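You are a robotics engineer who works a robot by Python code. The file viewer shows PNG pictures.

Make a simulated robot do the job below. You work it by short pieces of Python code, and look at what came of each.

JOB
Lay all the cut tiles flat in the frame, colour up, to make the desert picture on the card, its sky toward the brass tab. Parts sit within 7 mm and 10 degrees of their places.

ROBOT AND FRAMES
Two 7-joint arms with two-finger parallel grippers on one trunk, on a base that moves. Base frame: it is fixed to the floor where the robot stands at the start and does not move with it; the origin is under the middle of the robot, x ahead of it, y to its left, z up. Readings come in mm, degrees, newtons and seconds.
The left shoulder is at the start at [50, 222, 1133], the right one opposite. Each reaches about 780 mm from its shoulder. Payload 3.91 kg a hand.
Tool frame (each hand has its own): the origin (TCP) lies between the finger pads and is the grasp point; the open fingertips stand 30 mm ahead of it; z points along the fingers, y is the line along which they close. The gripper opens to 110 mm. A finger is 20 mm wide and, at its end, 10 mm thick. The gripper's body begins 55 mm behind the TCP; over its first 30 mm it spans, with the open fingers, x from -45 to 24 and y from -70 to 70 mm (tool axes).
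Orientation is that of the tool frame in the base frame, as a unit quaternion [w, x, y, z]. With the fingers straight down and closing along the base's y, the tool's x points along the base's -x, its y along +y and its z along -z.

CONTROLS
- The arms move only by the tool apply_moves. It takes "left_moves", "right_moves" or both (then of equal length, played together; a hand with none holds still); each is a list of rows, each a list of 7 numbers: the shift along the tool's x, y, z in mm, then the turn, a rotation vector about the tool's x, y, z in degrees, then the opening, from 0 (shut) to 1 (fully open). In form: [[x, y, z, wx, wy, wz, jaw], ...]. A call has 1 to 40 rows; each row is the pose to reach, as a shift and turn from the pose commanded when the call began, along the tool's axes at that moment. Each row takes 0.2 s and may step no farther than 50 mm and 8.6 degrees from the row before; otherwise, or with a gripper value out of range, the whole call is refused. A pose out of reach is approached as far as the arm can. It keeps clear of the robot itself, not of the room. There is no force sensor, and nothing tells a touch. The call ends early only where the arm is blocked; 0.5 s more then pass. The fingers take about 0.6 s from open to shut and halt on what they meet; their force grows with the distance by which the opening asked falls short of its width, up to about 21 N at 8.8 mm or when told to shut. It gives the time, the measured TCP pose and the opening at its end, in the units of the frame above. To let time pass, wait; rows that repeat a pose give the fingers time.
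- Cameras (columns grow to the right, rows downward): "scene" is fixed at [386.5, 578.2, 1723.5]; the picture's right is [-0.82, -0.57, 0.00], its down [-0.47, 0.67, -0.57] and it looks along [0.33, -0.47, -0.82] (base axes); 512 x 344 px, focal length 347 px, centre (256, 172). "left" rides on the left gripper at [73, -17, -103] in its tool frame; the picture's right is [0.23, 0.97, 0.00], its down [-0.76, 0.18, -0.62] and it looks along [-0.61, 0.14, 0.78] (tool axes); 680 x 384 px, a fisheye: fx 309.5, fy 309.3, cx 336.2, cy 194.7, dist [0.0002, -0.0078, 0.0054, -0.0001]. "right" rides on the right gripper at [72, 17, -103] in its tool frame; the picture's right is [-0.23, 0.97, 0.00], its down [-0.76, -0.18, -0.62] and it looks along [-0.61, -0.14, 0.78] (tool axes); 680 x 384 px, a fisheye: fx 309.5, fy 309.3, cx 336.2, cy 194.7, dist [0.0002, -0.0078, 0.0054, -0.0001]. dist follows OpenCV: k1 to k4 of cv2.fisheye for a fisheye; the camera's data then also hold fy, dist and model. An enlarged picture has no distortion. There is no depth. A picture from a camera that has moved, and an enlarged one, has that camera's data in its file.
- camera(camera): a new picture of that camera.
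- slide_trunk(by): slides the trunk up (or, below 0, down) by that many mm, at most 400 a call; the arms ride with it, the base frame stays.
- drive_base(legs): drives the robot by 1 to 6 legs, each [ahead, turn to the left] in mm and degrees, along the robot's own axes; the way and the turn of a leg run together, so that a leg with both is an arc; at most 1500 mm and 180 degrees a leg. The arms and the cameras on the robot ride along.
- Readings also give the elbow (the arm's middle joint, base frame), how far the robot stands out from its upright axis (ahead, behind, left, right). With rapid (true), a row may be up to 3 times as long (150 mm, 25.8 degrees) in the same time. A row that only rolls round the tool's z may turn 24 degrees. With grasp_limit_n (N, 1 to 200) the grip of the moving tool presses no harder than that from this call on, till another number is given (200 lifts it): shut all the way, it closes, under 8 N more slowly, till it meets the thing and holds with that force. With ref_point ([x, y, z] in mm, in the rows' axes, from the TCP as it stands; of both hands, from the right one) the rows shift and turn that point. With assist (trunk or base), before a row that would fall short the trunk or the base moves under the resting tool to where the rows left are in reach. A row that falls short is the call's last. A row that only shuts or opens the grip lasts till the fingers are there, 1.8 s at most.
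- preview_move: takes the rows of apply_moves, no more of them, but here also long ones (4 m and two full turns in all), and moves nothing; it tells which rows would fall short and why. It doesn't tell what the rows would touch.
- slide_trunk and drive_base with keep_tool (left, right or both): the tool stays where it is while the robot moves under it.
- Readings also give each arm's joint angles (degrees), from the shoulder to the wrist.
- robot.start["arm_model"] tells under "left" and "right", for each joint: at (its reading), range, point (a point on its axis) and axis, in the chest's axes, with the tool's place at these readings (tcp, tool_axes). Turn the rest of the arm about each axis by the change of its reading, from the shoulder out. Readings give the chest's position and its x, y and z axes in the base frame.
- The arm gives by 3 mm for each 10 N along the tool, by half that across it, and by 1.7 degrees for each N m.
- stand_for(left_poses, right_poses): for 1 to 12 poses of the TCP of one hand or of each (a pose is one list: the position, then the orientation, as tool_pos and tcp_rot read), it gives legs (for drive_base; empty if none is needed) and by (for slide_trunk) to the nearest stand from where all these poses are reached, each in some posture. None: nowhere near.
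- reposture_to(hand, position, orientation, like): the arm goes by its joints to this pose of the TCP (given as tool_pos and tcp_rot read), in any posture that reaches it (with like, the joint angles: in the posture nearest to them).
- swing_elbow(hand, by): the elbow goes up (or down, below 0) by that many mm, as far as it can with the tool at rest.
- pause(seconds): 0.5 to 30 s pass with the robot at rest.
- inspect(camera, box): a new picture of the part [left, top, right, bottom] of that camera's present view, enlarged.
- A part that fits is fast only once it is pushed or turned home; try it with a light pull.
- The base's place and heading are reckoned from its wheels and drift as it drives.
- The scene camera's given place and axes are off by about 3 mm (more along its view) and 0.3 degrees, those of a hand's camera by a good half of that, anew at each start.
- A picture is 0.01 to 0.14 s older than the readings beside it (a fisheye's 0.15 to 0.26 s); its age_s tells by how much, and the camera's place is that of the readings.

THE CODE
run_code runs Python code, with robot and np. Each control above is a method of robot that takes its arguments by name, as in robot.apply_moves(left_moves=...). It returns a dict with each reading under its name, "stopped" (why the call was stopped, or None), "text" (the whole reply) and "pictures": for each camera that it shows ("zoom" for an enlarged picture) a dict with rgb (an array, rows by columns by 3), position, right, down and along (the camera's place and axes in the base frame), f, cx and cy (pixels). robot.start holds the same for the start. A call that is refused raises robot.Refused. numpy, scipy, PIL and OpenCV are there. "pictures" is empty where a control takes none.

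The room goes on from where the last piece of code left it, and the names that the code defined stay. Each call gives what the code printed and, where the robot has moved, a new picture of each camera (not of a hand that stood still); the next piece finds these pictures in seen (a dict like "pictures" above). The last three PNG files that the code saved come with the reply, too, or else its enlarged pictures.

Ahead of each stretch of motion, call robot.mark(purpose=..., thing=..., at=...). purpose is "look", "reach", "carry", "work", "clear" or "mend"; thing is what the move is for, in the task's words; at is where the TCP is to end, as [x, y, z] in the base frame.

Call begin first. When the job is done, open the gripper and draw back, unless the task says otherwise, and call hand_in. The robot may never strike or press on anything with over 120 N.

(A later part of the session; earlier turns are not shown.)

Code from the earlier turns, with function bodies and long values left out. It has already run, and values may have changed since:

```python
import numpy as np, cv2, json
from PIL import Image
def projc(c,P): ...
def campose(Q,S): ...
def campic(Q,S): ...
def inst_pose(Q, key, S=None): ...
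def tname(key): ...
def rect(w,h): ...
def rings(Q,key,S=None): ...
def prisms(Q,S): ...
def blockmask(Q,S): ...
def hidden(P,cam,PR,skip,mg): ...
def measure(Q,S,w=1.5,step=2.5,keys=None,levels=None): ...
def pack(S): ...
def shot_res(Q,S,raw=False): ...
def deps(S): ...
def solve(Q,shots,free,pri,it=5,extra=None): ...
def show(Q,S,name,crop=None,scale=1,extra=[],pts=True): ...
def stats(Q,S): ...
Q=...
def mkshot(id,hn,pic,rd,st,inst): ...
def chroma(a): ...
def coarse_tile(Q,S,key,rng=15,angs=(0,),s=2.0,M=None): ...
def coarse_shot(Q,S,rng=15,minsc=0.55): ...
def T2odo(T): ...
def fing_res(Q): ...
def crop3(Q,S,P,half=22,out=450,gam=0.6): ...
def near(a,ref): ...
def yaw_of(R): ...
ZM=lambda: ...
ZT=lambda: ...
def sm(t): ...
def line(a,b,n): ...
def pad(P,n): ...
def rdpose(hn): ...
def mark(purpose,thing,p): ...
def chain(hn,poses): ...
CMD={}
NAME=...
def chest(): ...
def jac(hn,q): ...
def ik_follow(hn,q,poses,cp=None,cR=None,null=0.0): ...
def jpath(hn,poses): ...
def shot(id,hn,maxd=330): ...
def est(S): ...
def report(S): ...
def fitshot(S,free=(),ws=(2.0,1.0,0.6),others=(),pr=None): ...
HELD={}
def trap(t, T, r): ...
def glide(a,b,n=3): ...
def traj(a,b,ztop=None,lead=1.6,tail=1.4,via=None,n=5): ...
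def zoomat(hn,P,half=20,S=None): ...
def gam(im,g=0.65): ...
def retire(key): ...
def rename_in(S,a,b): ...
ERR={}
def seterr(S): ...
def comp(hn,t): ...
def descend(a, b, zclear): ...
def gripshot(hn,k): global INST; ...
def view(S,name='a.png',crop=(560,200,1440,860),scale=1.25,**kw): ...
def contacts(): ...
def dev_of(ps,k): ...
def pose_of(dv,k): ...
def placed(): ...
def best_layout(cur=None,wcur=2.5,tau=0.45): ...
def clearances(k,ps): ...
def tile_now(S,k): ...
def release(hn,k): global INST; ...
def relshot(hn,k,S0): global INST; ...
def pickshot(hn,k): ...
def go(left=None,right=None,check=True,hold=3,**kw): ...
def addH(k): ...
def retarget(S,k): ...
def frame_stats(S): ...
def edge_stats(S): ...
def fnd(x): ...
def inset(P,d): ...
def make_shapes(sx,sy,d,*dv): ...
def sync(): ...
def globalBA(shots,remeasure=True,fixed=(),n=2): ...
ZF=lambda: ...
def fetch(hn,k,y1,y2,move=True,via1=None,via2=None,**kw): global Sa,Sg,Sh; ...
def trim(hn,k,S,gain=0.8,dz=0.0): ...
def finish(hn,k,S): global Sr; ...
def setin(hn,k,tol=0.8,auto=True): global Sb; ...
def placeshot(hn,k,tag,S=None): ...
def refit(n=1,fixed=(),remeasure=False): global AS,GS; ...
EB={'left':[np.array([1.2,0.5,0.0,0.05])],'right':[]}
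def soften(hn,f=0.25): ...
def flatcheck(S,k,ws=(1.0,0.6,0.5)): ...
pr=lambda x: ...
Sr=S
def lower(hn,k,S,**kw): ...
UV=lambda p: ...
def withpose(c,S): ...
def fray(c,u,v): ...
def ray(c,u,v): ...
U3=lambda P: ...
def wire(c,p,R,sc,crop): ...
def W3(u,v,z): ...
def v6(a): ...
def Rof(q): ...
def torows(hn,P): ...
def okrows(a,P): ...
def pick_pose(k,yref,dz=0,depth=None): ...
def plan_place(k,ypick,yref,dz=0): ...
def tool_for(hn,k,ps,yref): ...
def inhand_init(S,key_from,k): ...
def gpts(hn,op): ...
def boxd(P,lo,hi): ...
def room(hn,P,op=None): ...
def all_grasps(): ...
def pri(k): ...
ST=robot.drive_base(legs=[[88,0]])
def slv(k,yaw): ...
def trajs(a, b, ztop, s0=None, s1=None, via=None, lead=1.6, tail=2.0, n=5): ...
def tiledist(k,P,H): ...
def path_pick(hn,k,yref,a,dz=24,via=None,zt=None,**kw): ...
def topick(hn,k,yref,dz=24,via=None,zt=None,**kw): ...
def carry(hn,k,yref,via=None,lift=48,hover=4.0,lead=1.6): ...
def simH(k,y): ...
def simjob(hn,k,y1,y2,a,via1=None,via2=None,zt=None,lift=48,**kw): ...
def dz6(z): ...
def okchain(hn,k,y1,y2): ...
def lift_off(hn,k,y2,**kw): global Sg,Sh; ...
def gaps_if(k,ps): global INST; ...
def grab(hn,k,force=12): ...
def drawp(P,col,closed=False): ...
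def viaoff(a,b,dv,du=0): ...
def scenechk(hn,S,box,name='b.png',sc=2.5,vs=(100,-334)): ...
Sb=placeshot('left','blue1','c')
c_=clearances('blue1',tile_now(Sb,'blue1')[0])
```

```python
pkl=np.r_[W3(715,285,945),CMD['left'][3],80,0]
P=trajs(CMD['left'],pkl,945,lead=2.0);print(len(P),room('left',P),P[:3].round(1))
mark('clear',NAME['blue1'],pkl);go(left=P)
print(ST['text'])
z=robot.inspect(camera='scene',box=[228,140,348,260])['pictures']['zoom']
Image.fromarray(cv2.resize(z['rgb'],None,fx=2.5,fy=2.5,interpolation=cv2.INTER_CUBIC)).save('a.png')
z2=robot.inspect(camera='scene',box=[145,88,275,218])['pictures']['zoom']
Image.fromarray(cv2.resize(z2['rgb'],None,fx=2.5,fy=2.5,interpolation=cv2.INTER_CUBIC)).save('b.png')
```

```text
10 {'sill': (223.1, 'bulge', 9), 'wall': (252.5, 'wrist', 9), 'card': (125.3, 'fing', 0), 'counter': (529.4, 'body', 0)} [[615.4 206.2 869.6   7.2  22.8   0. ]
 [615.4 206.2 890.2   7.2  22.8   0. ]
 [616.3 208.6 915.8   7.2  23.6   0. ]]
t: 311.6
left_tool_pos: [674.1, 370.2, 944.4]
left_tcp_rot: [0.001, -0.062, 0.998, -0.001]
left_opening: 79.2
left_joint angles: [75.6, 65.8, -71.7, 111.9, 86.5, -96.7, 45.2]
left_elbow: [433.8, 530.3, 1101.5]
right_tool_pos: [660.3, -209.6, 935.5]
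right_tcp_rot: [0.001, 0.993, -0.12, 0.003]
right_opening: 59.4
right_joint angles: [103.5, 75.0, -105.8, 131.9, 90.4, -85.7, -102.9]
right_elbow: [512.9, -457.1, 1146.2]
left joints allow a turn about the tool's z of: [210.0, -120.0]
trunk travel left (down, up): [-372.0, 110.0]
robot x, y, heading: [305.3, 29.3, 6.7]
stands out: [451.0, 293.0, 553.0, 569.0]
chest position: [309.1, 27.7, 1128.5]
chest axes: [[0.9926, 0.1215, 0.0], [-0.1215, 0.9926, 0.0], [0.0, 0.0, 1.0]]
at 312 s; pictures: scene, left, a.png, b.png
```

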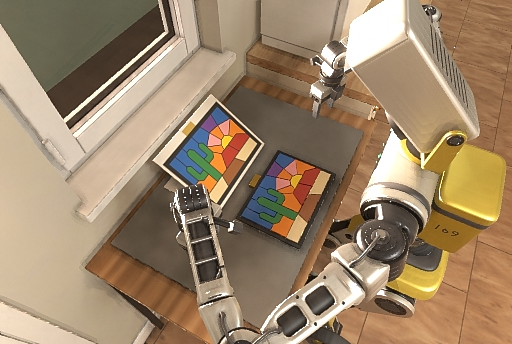

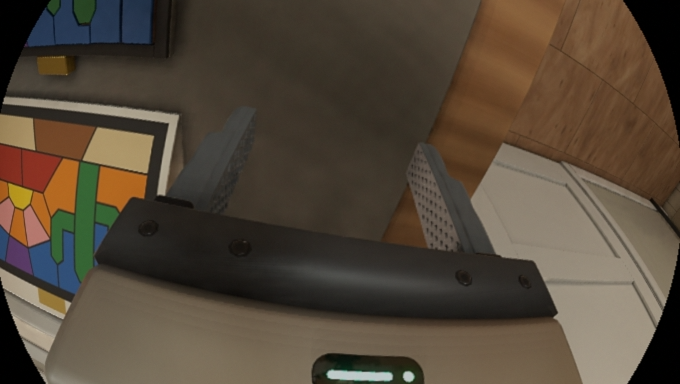

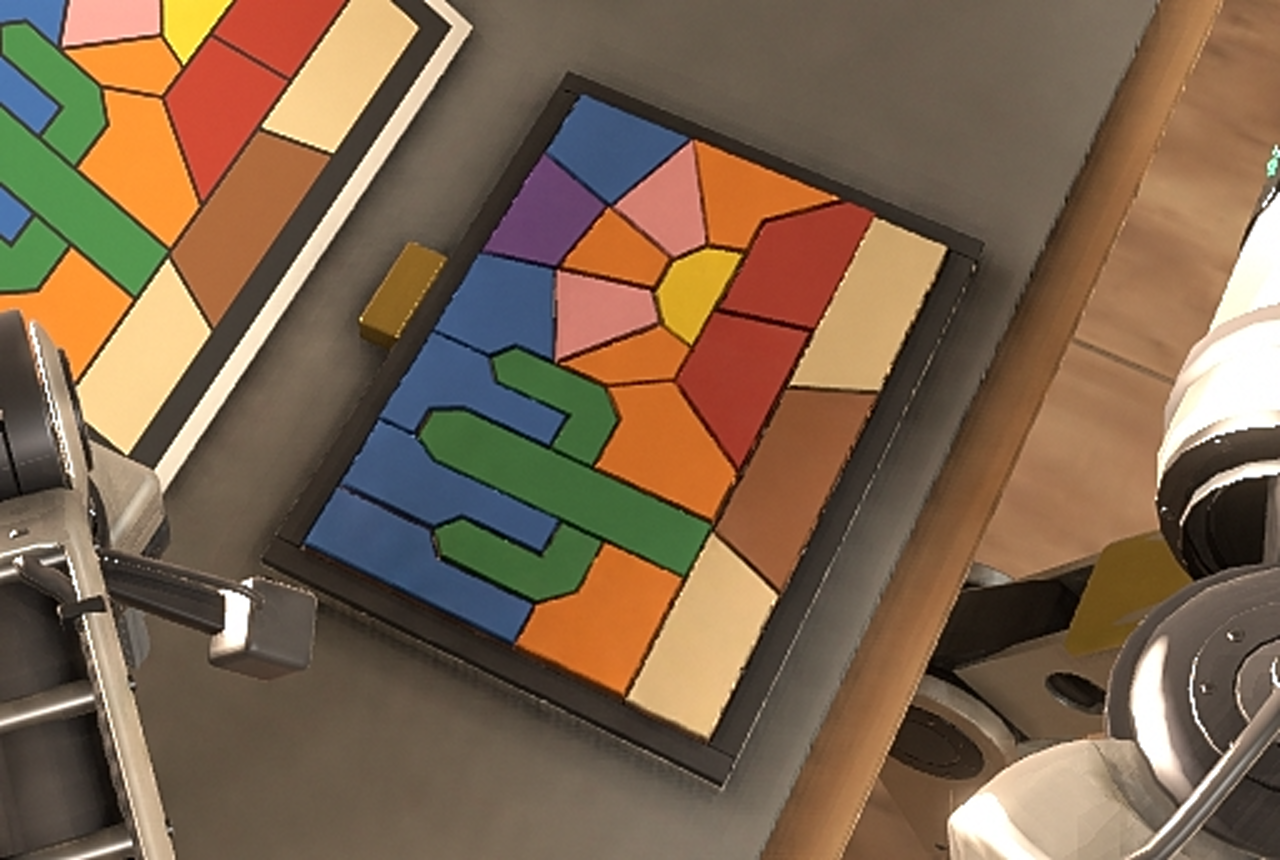

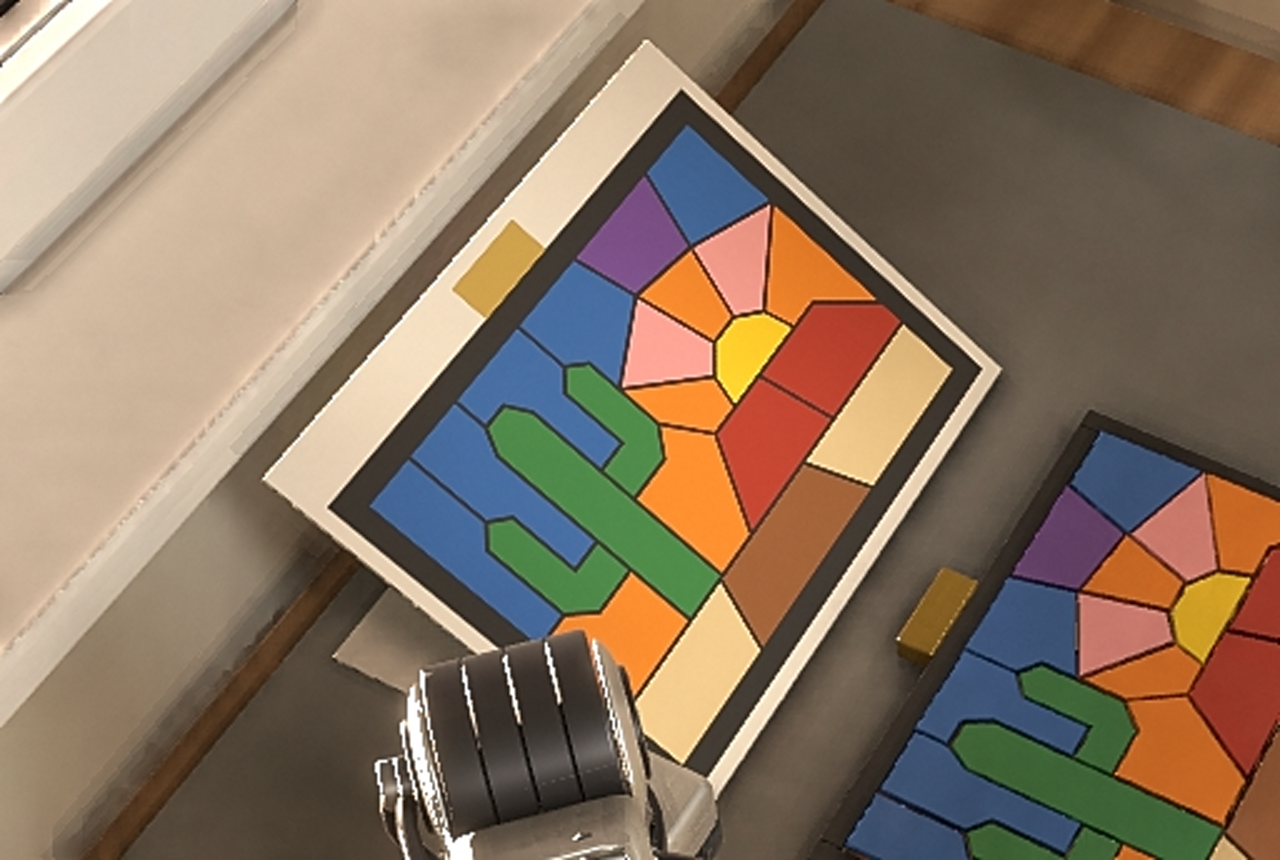

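```python
zl=robot.inspect(camera='left',box=[25,0,190,95])['pictures']['zoom']
zr=robot.inspect(camera='right',box=[55,120,225,290])['pictures']['zoom']
for nm,z in(('a.png',zl),('b.png',zr)):
    im=(255*(z['rgb']/255.)**0.65).astype(np.uint8);Image.fromarray(cv2.resize(im,None,fx=2,fy=2,interpolation=cv2.INTER_CUBIC)).save(nm)
D={k:dev_of(Q['I:'+k],k) for k in placed()}
print(len(D),'max shift %.2f'%max(np.hypot(*v[:2]) for v in D.values()),'max turn %.2f'%max(abs(v[2]) for v in D.values()))
print({k:min(clearances(k,Q['I:'+k]).values()) for k in D})
z=robot.inspect(camera='scene',box=[228,140,348,260])['pictures']['zoom']
im=cv2.resize(z['rgb'],None,fx=2.5,fy=2.5,interpolation=cv2.INTER_CUBIC)
for k in D:
    u=(projc(z,rings(Q,'I:'+k)['top'])*2.5)+[-11,-10]
    cv2.polylines(im,[np.int32(u*16)],True,(0,255,255),1,cv2.LINE_AA,4)
Image.fromarray(im).save('c.png')
```

```text
22 max shift 1.36 max turn 0.89
{'sand2': 0.11, 'or2': 1.02, 'blue2': 0.69, 'armL': 0.21, 'blue4': 0.88, 'trunk': 0.67, 'pink1': 1.14, 'purple': 1.02, 'or4': 1.02, 'sand1': 0.19, 'brown': 0.83, 'armR': 0.99, 'pink2': 0.86, 'red2': 0.11, 'or5': 0.86, 'red1': 0.76, 'blue5': 1.08, 'sun': 0.76, 'blue3': 0.99, 'or3': 0.93, 'or1': 0.21, 'blue1': 0.47}
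at 312 s; pictures: a.png, b.png, c.png
```

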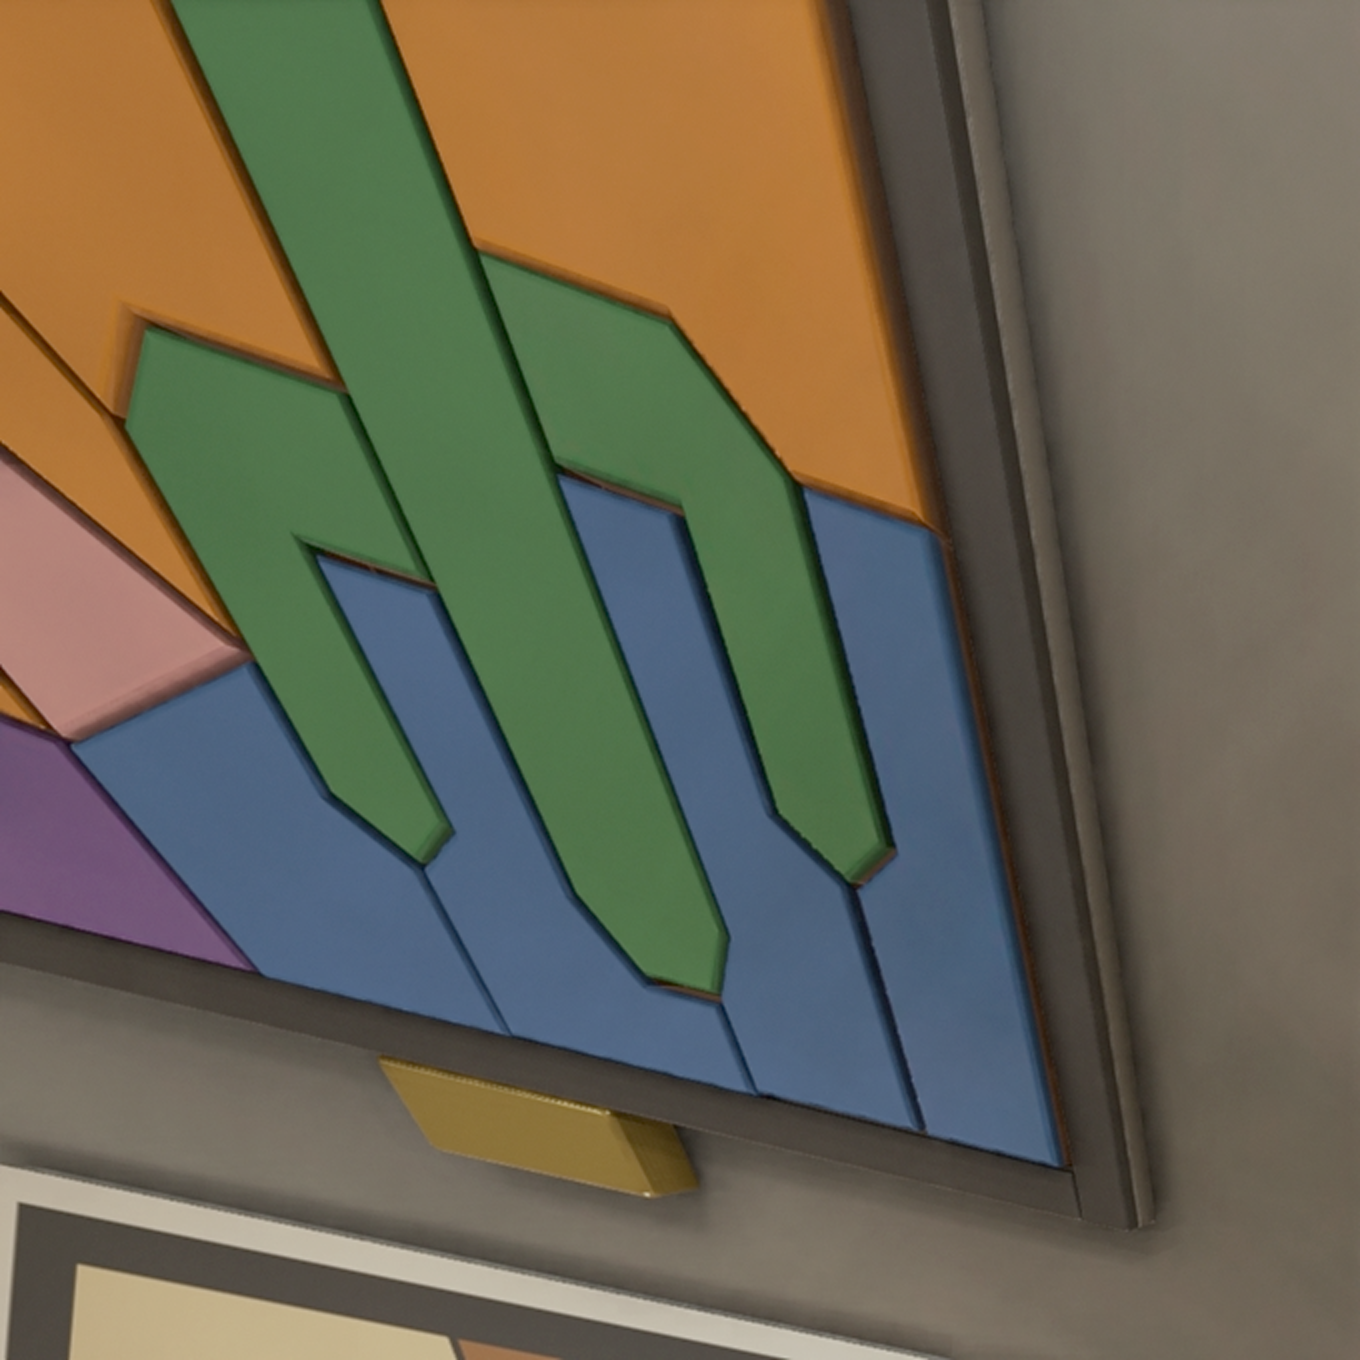

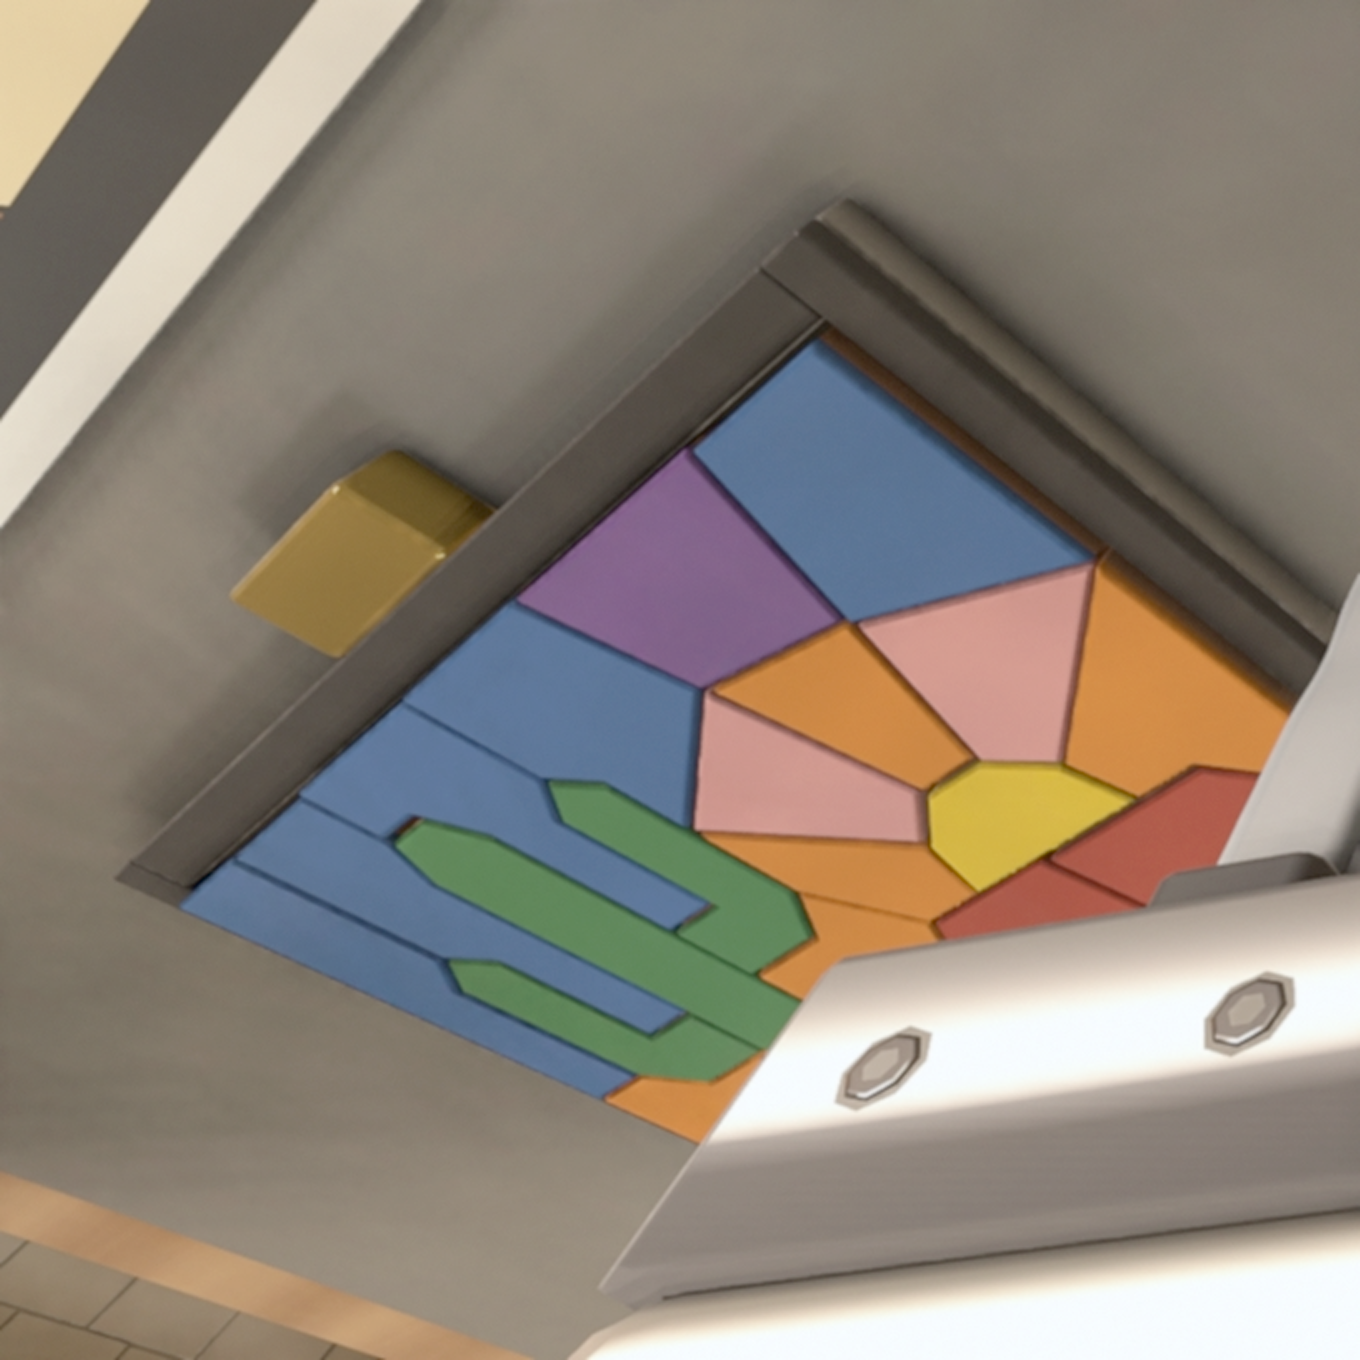

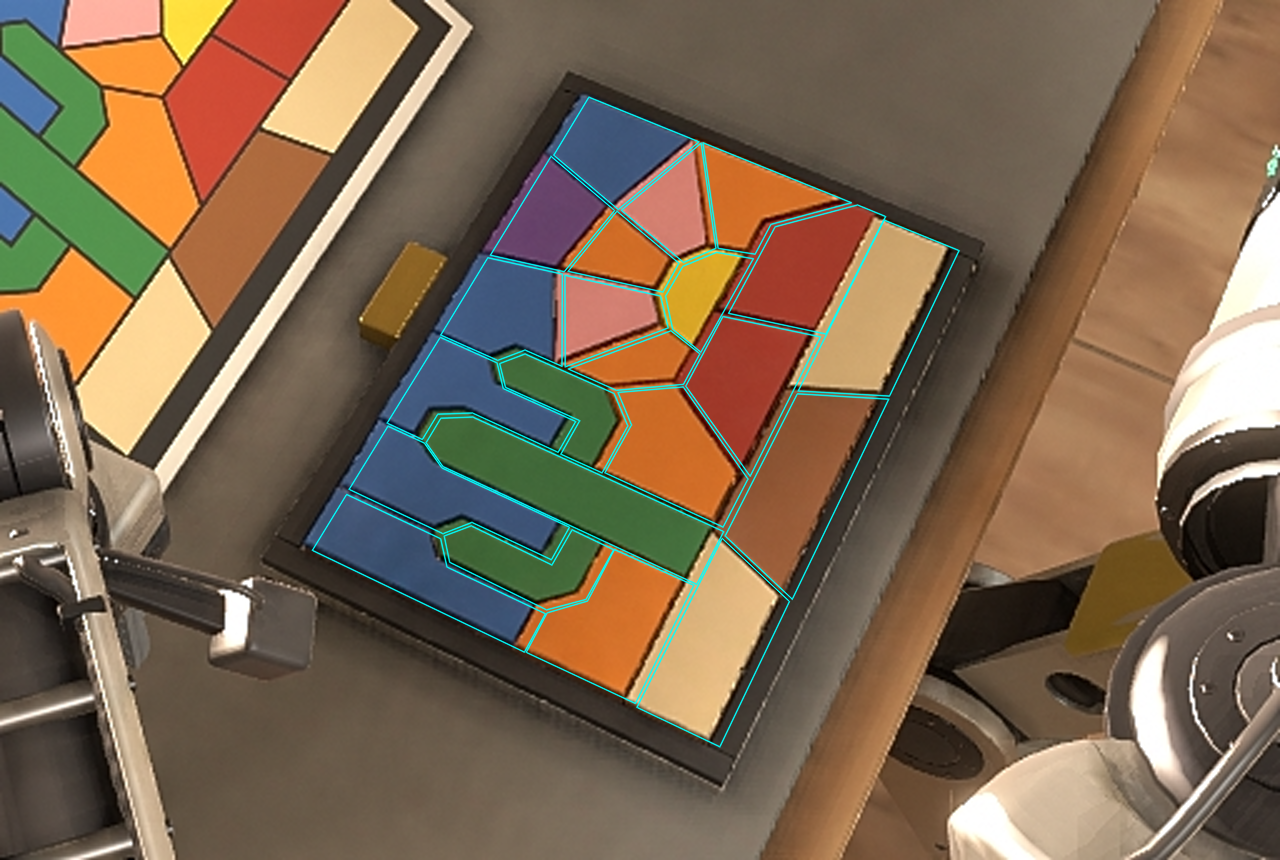

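Request:
hand_in()

```text
Handed in.
```

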